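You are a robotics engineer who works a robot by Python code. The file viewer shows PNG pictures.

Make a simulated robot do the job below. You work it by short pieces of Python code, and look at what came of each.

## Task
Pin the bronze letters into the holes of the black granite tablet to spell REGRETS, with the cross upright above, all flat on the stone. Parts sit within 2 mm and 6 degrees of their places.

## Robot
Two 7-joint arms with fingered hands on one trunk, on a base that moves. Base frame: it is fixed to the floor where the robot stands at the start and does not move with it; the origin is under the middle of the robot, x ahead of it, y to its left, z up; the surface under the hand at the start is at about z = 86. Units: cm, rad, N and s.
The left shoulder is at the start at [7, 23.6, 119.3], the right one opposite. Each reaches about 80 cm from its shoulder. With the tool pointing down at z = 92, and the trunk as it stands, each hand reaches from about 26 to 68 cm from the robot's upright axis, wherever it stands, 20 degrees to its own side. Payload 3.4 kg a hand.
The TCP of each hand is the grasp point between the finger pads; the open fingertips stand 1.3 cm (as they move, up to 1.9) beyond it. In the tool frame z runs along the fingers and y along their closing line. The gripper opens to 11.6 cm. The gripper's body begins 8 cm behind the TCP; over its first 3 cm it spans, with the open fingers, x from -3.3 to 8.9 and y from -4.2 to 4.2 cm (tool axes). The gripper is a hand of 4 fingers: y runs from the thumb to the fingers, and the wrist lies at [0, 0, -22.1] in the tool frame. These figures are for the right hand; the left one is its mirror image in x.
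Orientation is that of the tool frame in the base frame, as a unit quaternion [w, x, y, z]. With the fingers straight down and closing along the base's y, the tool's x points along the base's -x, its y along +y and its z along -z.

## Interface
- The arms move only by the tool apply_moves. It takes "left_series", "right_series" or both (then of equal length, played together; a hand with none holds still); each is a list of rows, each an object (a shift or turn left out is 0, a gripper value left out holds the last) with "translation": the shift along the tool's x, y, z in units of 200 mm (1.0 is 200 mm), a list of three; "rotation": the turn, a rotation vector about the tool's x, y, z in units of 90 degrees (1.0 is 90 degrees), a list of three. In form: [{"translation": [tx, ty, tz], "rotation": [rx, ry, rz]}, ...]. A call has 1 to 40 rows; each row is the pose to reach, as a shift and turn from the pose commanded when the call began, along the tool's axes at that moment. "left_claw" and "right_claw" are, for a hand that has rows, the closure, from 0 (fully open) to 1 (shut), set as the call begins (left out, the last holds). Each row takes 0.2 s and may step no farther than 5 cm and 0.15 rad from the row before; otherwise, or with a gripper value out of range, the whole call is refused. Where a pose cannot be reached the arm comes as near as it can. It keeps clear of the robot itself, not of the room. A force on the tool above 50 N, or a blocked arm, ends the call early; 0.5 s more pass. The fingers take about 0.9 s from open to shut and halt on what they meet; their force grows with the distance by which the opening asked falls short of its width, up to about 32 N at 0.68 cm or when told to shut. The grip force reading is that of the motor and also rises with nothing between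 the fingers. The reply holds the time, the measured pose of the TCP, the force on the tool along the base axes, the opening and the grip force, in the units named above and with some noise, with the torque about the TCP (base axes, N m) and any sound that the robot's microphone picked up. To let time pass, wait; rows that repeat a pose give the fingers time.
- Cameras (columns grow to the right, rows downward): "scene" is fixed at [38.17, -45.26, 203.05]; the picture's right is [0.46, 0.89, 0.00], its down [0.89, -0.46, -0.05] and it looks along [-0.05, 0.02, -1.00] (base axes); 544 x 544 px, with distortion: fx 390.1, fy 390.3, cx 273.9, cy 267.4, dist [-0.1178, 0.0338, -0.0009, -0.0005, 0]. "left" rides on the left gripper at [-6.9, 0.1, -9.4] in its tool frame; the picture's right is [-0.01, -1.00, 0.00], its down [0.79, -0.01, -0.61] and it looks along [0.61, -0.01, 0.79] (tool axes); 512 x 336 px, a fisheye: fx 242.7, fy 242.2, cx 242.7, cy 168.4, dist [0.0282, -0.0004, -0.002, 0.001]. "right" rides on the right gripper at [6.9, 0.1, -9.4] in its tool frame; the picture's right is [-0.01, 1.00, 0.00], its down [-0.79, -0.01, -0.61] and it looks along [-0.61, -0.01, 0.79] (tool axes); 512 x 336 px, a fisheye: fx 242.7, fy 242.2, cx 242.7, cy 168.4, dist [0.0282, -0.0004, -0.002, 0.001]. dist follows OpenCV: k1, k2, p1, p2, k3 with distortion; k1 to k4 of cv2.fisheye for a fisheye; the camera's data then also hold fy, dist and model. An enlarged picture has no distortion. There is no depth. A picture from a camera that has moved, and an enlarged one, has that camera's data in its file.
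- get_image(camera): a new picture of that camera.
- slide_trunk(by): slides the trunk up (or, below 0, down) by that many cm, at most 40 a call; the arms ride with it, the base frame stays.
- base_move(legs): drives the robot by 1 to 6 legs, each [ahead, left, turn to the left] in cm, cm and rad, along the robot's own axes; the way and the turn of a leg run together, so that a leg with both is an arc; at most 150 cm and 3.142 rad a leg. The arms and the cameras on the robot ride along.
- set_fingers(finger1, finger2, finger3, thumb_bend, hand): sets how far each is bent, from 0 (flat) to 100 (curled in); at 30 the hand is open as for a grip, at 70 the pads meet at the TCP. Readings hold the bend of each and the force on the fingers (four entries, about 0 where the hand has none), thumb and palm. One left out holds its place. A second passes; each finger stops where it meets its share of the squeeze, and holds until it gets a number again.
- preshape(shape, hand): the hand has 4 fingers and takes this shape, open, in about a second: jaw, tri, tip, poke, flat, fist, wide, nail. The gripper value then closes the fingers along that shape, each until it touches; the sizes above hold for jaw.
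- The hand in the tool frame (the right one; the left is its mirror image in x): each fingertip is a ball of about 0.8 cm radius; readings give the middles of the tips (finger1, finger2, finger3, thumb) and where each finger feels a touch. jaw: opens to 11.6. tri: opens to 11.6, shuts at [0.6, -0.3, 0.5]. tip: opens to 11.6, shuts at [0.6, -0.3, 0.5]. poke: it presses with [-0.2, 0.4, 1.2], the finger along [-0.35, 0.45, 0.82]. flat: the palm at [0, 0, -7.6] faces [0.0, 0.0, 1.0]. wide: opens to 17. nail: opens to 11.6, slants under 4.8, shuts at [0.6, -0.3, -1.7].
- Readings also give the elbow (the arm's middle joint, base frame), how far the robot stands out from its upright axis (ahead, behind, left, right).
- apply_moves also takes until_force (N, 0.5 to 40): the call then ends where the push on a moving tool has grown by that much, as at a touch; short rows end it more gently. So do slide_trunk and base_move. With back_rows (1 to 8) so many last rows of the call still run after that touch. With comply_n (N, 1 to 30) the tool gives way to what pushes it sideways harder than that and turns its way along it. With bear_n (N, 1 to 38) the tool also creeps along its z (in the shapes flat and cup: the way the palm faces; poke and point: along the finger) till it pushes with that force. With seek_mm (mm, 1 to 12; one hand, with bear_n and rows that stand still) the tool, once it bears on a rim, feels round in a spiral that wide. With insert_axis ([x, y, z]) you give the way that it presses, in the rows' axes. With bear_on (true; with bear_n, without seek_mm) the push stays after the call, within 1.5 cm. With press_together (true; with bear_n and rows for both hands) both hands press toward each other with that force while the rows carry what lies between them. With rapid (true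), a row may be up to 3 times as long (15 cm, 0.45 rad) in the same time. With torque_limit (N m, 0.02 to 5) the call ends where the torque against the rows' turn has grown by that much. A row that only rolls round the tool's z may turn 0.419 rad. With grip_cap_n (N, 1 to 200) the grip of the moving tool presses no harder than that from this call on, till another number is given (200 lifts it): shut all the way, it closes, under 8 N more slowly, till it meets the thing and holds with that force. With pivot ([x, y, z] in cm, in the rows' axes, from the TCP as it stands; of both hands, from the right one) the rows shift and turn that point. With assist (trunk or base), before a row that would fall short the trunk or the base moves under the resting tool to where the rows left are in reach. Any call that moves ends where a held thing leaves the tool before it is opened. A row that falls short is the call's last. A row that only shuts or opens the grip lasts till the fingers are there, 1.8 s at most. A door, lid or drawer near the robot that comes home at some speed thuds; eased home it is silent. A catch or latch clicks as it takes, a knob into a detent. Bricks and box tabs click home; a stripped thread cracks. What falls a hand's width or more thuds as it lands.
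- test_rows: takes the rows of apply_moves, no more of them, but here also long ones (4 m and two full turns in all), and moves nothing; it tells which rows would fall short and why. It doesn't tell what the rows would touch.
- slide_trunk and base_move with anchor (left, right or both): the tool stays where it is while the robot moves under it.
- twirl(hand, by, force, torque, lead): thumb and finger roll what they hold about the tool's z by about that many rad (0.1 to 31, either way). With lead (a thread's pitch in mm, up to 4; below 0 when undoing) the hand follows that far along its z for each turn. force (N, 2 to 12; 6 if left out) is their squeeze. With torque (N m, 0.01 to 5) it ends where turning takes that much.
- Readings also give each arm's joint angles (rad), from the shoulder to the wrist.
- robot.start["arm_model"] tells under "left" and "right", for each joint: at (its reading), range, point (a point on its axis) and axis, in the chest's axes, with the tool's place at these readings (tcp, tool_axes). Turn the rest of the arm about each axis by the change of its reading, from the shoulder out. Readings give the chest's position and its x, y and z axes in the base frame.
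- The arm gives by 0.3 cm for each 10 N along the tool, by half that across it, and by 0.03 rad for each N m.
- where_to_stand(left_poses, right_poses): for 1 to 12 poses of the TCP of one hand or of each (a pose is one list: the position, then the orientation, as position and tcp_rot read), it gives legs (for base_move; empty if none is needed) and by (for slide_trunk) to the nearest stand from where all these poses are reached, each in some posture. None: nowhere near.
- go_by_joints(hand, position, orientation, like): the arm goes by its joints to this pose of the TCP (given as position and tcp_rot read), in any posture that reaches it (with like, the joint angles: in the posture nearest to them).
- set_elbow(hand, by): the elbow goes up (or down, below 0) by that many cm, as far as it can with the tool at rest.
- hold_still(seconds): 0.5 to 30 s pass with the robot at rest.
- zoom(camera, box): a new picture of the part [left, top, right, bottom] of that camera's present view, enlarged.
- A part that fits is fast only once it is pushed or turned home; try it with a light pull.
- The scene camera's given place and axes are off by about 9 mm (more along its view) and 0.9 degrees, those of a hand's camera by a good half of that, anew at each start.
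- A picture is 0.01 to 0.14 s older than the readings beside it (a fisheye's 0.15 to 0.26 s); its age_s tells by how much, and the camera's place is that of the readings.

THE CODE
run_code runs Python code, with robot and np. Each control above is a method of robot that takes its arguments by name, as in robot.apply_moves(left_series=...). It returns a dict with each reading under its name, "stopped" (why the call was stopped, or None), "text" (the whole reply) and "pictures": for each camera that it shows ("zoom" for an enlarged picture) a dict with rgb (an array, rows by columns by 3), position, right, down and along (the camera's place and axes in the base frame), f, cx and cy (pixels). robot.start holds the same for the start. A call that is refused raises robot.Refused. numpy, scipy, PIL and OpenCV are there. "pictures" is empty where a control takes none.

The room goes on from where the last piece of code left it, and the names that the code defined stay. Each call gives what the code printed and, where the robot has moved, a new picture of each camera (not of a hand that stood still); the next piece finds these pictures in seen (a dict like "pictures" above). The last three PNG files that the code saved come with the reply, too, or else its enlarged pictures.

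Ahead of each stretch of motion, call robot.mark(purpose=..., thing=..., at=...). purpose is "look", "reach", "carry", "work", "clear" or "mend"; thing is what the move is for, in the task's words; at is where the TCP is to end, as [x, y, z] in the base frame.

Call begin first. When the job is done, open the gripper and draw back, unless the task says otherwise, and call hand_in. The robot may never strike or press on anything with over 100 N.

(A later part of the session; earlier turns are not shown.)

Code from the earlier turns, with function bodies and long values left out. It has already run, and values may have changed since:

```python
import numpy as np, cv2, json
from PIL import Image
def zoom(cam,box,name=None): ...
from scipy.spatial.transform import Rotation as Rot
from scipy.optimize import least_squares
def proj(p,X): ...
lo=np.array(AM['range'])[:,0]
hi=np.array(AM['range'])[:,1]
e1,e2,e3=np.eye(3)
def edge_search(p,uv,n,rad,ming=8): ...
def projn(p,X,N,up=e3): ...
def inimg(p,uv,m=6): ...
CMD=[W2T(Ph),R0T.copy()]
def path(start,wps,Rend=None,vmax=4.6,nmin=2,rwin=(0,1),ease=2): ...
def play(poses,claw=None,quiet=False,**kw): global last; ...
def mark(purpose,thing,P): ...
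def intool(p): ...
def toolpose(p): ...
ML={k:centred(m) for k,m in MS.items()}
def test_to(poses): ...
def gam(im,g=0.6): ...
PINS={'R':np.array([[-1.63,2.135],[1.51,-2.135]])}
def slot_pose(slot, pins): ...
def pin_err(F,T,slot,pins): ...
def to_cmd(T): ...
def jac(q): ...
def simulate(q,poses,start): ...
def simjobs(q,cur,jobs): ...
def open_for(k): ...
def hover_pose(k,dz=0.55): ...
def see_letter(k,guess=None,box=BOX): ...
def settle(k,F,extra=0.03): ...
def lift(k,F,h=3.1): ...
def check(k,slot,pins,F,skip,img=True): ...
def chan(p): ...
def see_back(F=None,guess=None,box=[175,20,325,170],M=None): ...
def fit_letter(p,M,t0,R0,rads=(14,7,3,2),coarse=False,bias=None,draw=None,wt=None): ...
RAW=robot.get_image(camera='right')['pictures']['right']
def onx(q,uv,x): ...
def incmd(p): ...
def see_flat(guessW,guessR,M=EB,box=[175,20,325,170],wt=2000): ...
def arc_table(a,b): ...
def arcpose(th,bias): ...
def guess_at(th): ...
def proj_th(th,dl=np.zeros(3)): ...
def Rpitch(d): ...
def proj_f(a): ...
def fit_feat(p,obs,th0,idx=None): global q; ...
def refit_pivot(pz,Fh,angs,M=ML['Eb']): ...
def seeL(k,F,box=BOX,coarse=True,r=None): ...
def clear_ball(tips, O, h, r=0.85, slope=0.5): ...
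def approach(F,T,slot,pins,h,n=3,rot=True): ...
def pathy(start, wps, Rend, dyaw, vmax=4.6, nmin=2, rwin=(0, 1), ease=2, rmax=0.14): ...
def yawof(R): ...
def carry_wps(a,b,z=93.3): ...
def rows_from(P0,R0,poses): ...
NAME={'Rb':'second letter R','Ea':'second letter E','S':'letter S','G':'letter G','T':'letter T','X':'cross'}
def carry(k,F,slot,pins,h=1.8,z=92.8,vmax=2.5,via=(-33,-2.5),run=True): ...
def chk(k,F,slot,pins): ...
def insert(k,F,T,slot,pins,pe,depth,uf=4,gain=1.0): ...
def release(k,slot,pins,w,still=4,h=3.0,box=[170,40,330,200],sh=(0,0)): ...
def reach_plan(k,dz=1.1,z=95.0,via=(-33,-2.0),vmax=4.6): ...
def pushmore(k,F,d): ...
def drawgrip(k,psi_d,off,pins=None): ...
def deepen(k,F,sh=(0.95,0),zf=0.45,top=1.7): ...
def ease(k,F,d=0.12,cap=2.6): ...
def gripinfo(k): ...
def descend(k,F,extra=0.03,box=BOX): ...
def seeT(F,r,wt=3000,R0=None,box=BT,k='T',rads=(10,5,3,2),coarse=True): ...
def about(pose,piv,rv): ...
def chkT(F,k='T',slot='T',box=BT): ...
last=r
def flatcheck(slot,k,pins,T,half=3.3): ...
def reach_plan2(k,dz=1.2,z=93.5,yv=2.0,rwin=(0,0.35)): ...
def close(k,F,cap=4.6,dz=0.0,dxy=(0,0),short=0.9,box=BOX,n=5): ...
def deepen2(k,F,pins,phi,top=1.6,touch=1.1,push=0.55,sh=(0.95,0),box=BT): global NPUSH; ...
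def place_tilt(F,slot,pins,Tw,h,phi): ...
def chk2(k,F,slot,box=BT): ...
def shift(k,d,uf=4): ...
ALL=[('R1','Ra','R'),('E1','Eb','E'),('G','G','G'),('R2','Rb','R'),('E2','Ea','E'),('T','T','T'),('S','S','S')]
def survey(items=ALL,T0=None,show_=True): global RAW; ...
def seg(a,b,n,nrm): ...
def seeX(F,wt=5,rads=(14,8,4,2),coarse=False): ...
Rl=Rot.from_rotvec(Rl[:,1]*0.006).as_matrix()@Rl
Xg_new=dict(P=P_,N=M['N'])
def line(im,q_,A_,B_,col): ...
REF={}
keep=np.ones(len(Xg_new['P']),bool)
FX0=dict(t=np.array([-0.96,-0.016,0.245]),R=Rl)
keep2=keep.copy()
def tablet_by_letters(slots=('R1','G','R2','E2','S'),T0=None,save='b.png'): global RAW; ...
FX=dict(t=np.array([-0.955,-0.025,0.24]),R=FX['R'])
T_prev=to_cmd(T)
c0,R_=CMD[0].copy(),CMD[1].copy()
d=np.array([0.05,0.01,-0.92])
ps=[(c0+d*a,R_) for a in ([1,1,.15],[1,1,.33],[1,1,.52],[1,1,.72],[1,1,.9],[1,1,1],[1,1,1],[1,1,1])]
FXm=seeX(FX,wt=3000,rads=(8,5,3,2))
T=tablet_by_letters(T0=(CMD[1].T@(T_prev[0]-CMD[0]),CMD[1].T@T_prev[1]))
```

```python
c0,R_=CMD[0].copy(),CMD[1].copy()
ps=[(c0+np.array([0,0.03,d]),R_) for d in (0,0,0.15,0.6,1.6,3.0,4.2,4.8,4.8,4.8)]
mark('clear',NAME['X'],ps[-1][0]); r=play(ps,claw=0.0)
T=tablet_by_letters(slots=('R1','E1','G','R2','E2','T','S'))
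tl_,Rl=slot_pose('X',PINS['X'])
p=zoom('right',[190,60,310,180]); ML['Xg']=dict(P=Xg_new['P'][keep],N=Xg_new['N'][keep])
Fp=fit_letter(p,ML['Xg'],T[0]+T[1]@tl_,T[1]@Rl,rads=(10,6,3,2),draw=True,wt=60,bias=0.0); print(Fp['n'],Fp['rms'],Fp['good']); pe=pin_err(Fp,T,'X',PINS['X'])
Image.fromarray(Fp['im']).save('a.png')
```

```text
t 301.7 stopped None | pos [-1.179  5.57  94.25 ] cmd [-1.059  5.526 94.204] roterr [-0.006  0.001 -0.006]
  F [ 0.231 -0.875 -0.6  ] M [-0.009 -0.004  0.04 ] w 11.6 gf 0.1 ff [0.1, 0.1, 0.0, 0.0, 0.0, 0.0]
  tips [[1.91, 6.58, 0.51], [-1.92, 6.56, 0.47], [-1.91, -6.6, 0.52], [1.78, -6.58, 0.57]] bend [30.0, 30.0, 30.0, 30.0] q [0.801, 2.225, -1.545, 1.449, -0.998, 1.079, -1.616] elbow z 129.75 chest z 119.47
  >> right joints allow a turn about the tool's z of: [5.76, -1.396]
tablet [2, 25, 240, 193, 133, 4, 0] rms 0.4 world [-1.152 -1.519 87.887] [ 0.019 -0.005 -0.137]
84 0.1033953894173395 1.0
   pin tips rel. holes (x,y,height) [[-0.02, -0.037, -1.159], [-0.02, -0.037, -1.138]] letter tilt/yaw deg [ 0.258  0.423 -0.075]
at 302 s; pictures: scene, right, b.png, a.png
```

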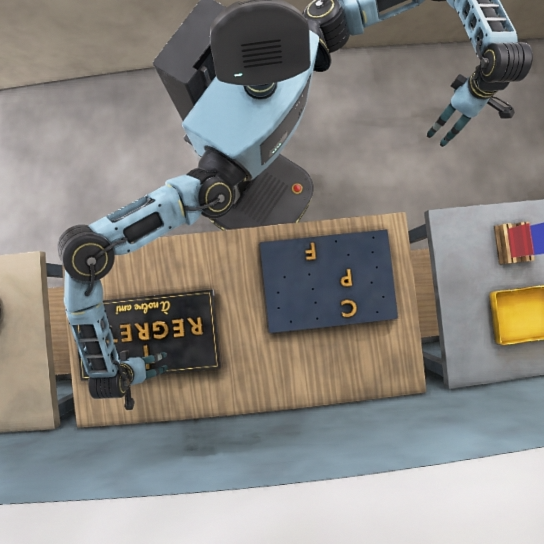

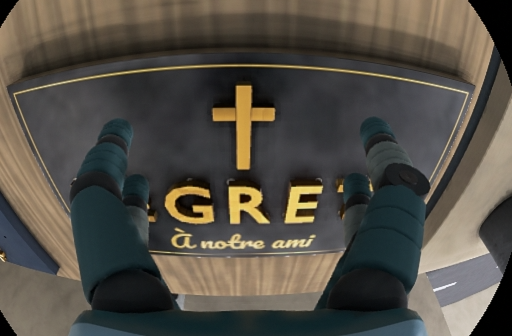

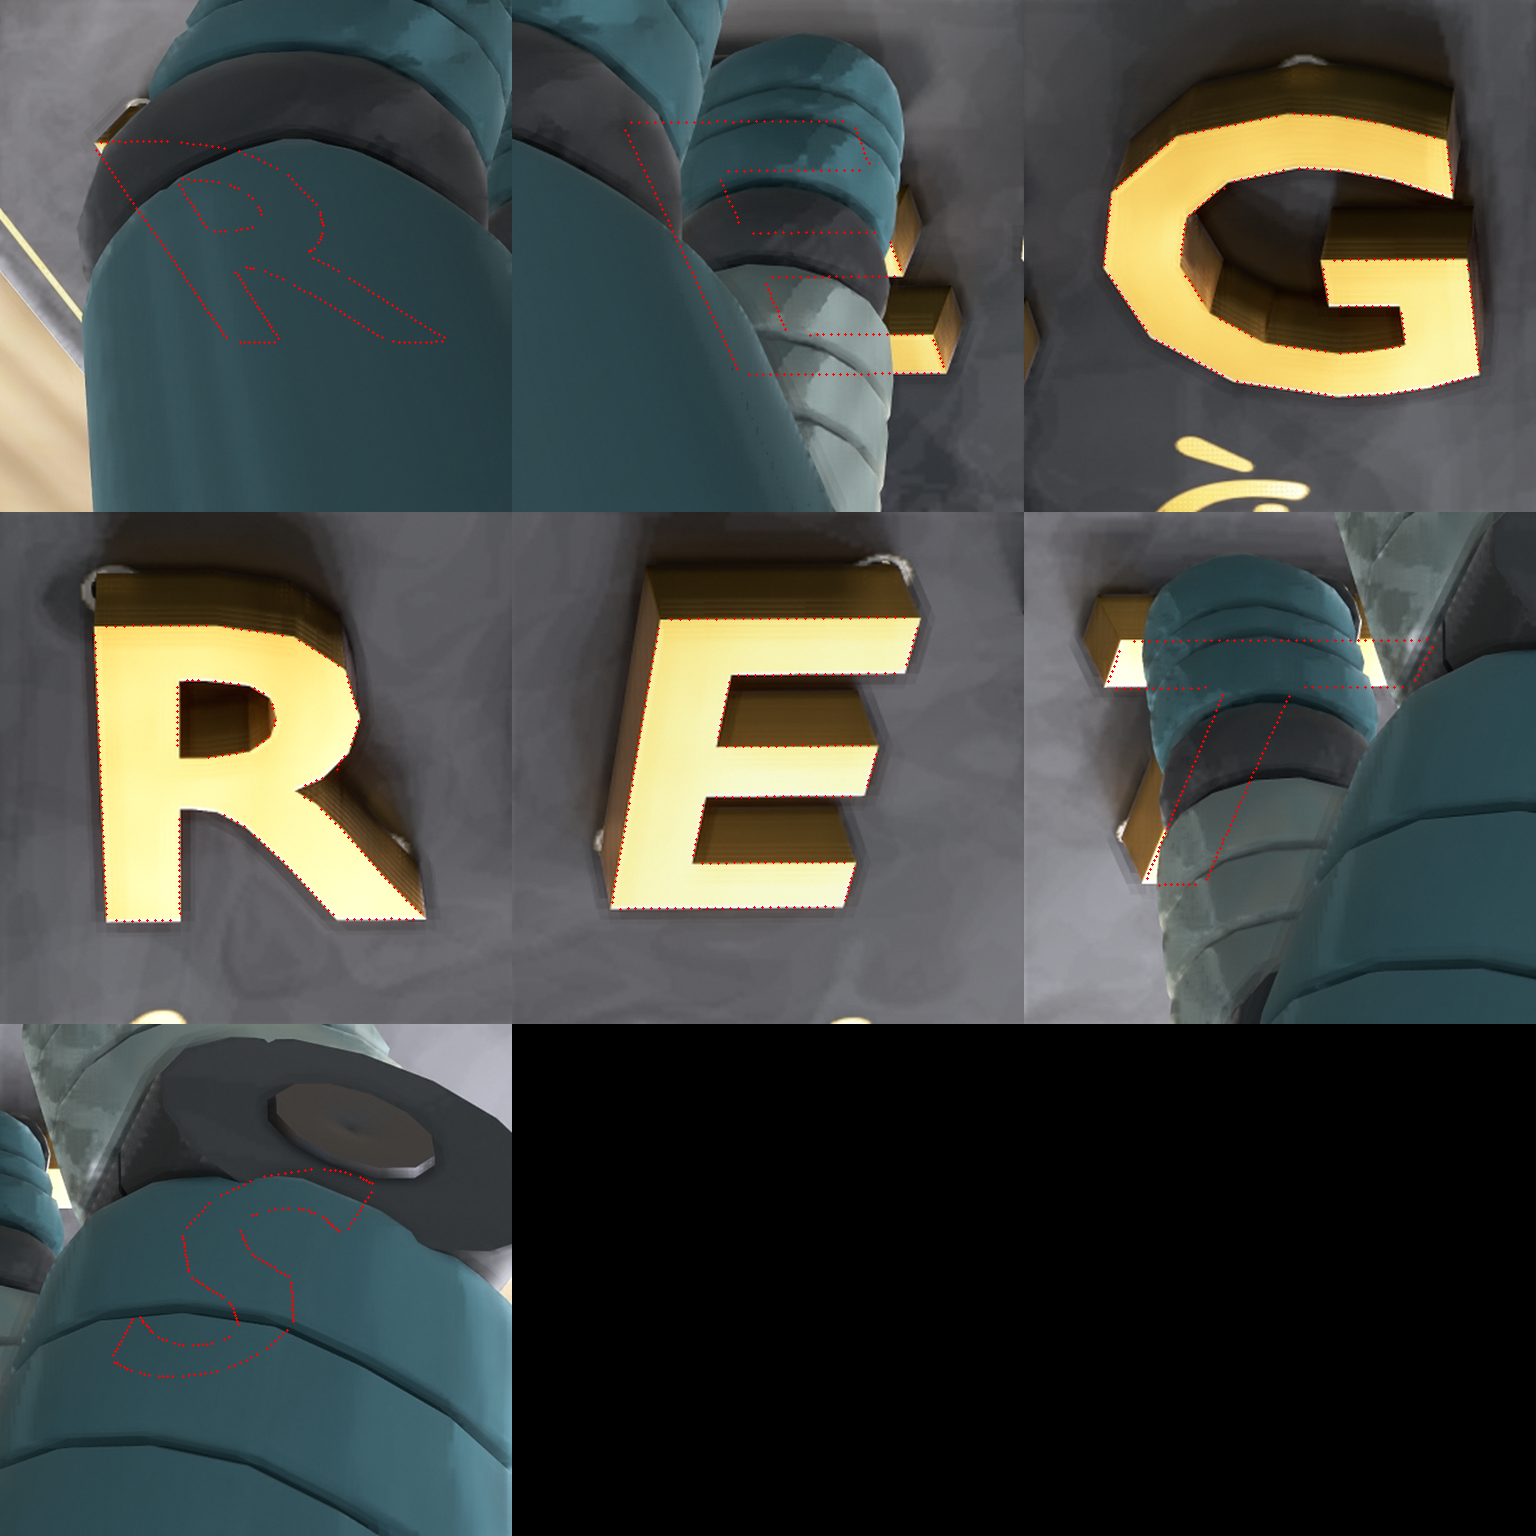

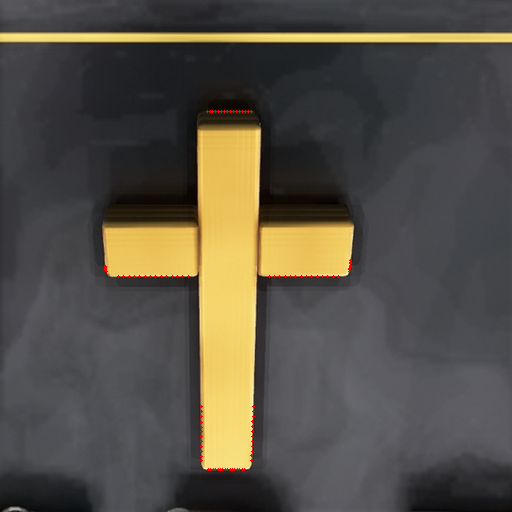

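```python
ps=path(CMD,[CMD[0]+[0,0,12.0]],vmax=3.0); ps+=[ps[-1]]*2; test_to(ps)
Q=simulate(last['right_joint angles'],ps,CMD); print(np.minimum(Q[:,:7]-lo,hi-Q[:,:7]).min(0))
mark('clear','granite tablet',ps[-1][0]); r=play(ps)
ML['Xs']=ML['Xg']
S2=survey(ALL+[('X','Xs','X')])
pz=zoom('right',[140,20,350,230]); Image.fromarray(cv2.resize(pz['rgb'],None,fx=2,fy=2,interpolation=cv2.INTER_CUBIC)).save('b.png')
pz=zoom('scene',[50,190,440,440]); Image.fromarray(pz['rgb']).save('c.png')
```

```text
every row is in reach
[1.885 0.191 1.049 1.054 1.863 0.645 1.356]
t 303.4 stopped None | pos [ -1.107   5.662 106.47 ] cmd [ -1.059   5.526 106.204] roterr [-0.006 -0.001 -0.006]
  F [-0.223  0.021 -0.1  ] M [-0.024 -0.02   0.02 ] w 11.54 gf 0.0 ff [0.1, 0.0, 0.1, 0.0, 0.1, 0.1]
  tips [[1.91, 6.58, 0.51], [-1.92, 6.56, 0.47], [-1.91, -6.6, 0.52], [1.78, -6.58, 0.57]] bend [30.0, 30.0, 30.0, 30.0] q [0.723, 2.374, -1.278, 1.4, -0.942, 1.363, -1.649] elbow z 133.46 chest z 119.47
  >> right joints allow a turn about the tool's z of: [5.76, -1.396]
R1  n  91 rms 0.12 b -0.005 centre - slot [-1.13 -1.6  87.94] tilt/yaw [-0.2  0.2 -0.2]
E1  n 215 rms 0.13 b -0.003 centre - slot [-1.11 -1.49 88.01] tilt/yaw [-0.1  0.  -0. ]
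G   n 240 rms 0.11 b 0.005 centre - slot [-1.13 -1.52 88.04] tilt/yaw [-0.   0.2 -0.1]
R2  n 213 rms 0.17 b 0.009 centre - slot [-1.07 -1.49 88.  ] tilt/yaw [-0.   0.2  0. ]
E2  n 217 rms 0.18 b -0.002 centre - slot [-1.18 -1.49 88.1 ] tilt/yaw [ 0.5  0.1 -0.1]
T   n 165 rms 0.17 b 0.007 centre - slot [-1.23 -1.46 88.  ] tilt/yaw [ 0.2 -0.  -0.1]
S   n 157 rms 0.12 b 0.011 centre - slot [-1.2  -1.49 88.05] tilt/yaw [ 0.1  0.2 -0.1]
X   n 100 rms 0.12 b 0.013 centre - slot [-1.11 -1.83 87.04] tilt/yaw [-4.1 -0.1  0.3]
at 303 s; pictures: scene, right, a.png, b.png, c.png
```

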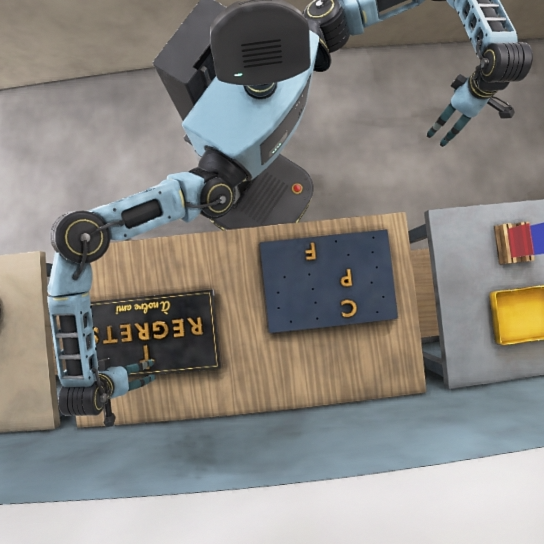

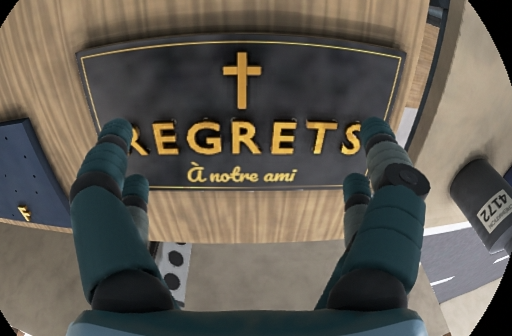

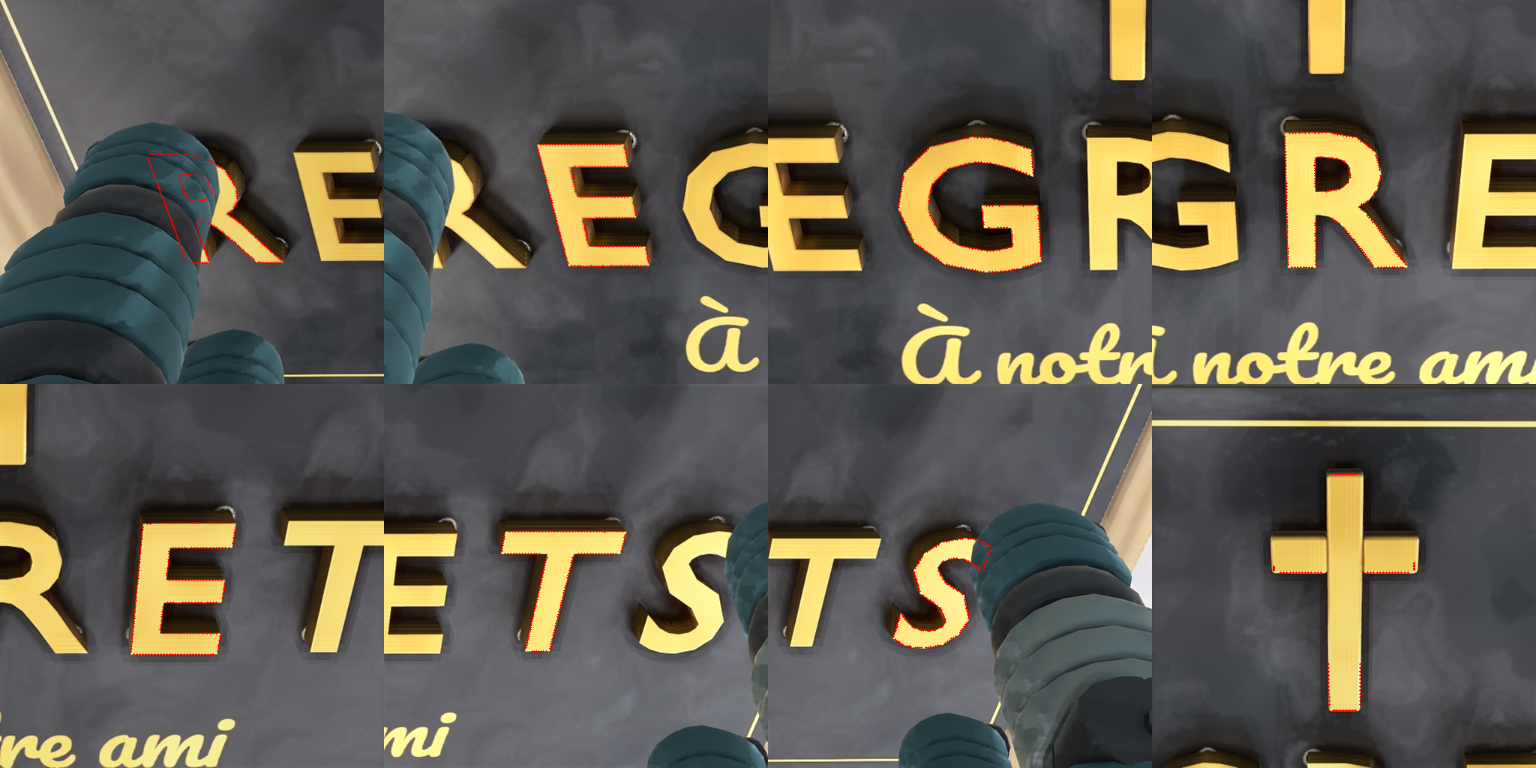

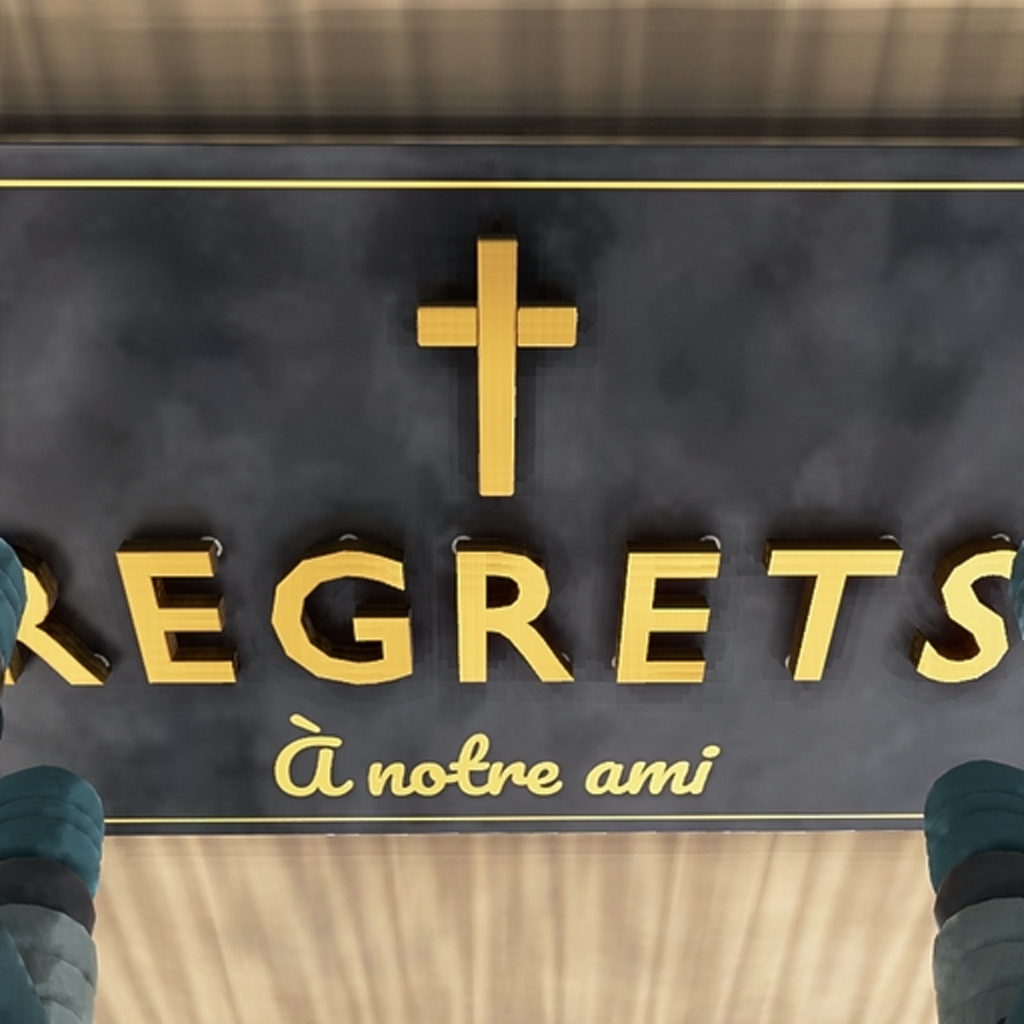

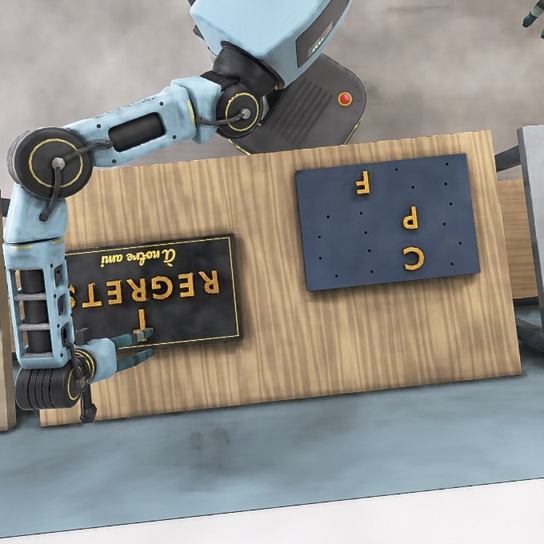

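```python
S3=survey([('G','G','G'),('R2','Rb','R'),('E2','Ea','E'),('X','X','X')])
T=tablet_by_letters(slots=('E1','G','R2','E2','T','S'),save=None)
tl_,Rl=slot_pose('X',PINS['X']); p=zoom('right',[200,38,286,124]); q=intool(p)
im=cv2.resize(gam(p['rgb'],0.8),None,fx=2,fy=2,interpolation=cv2.INTER_CUBIC)
for u_ in proj(q,(ML['X']['P']@Rl.T+tl_)@T[1].T+T[0]): cv2.circle(im,(int(round(u_[0]*2+.5)),int(round(u_[1]*2+.5))),2,(255,0,0),-1)
Image.fromarray(im).save('a.png')
Fp=fit_letter(p,ML['X'],T[0]+T[1]@tl_,T[1]@Rl,rads=(5,3,2),wt=30); print(Fp['n'],Fp['rms'],Fp['good'],Fp['b']); pe=pin_err(Fp,T,'X',PINS['X'])
```

```text
G   n 240 rms 0.11 b 0.005 centre - slot [-1.13 -1.52 88.03] tilt/yaw [-0.   0.2 -0. ]
R2  n 213 rms 0.17 b 0.008 centre - slot [-1.07 -1.49 88.  ] tilt/yaw [-0.   0.2  0. ]
E2  n 217 rms 0.18 b -0.002 centre - slot [-1.18 -1.49 88.1 ] tilt/yaw [ 0.5  0.1 -0.1]
X   n 204 rms 0.34 b -0.005 centre - slot [-1.1  -1.52 87.98] tilt/yaw [-0.2  0.1  0. ]
tablet [215, 240, 213, 217, 165, 157] rms 0.69 world [-1.108 -1.548 88.002] [-0.113  0.228 -0.116]
204 0.40443369818578406 0.9656862745098039 -0.004018567766156081
   pin tips rel. holes (x,y,height) [[-0.007, -0.005, -1.146], [-0.016, -0.005, -1.174]] letter tilt/yaw deg [-0.347 -0.039  0.039]
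at 303 s; pictures: a.png
```

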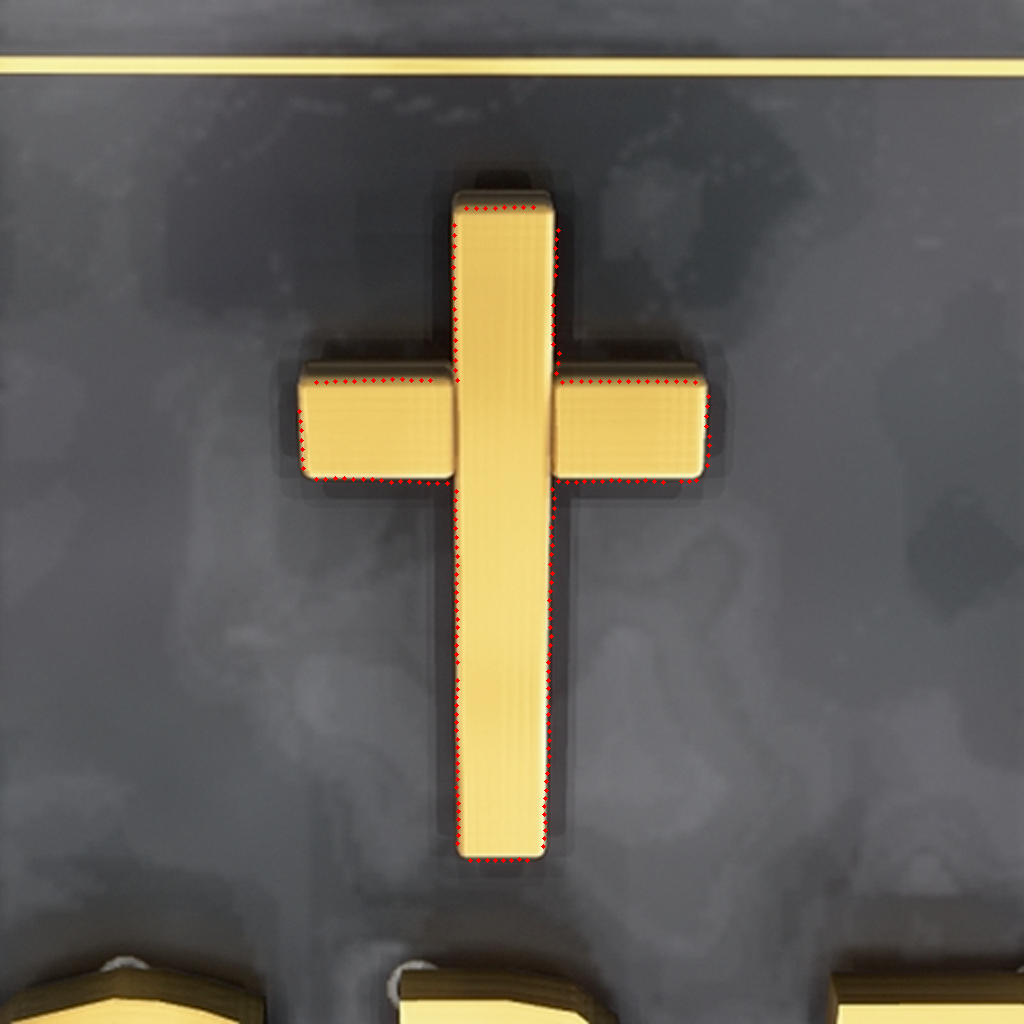

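Request:
hand_in()

```text
Handed in.
```

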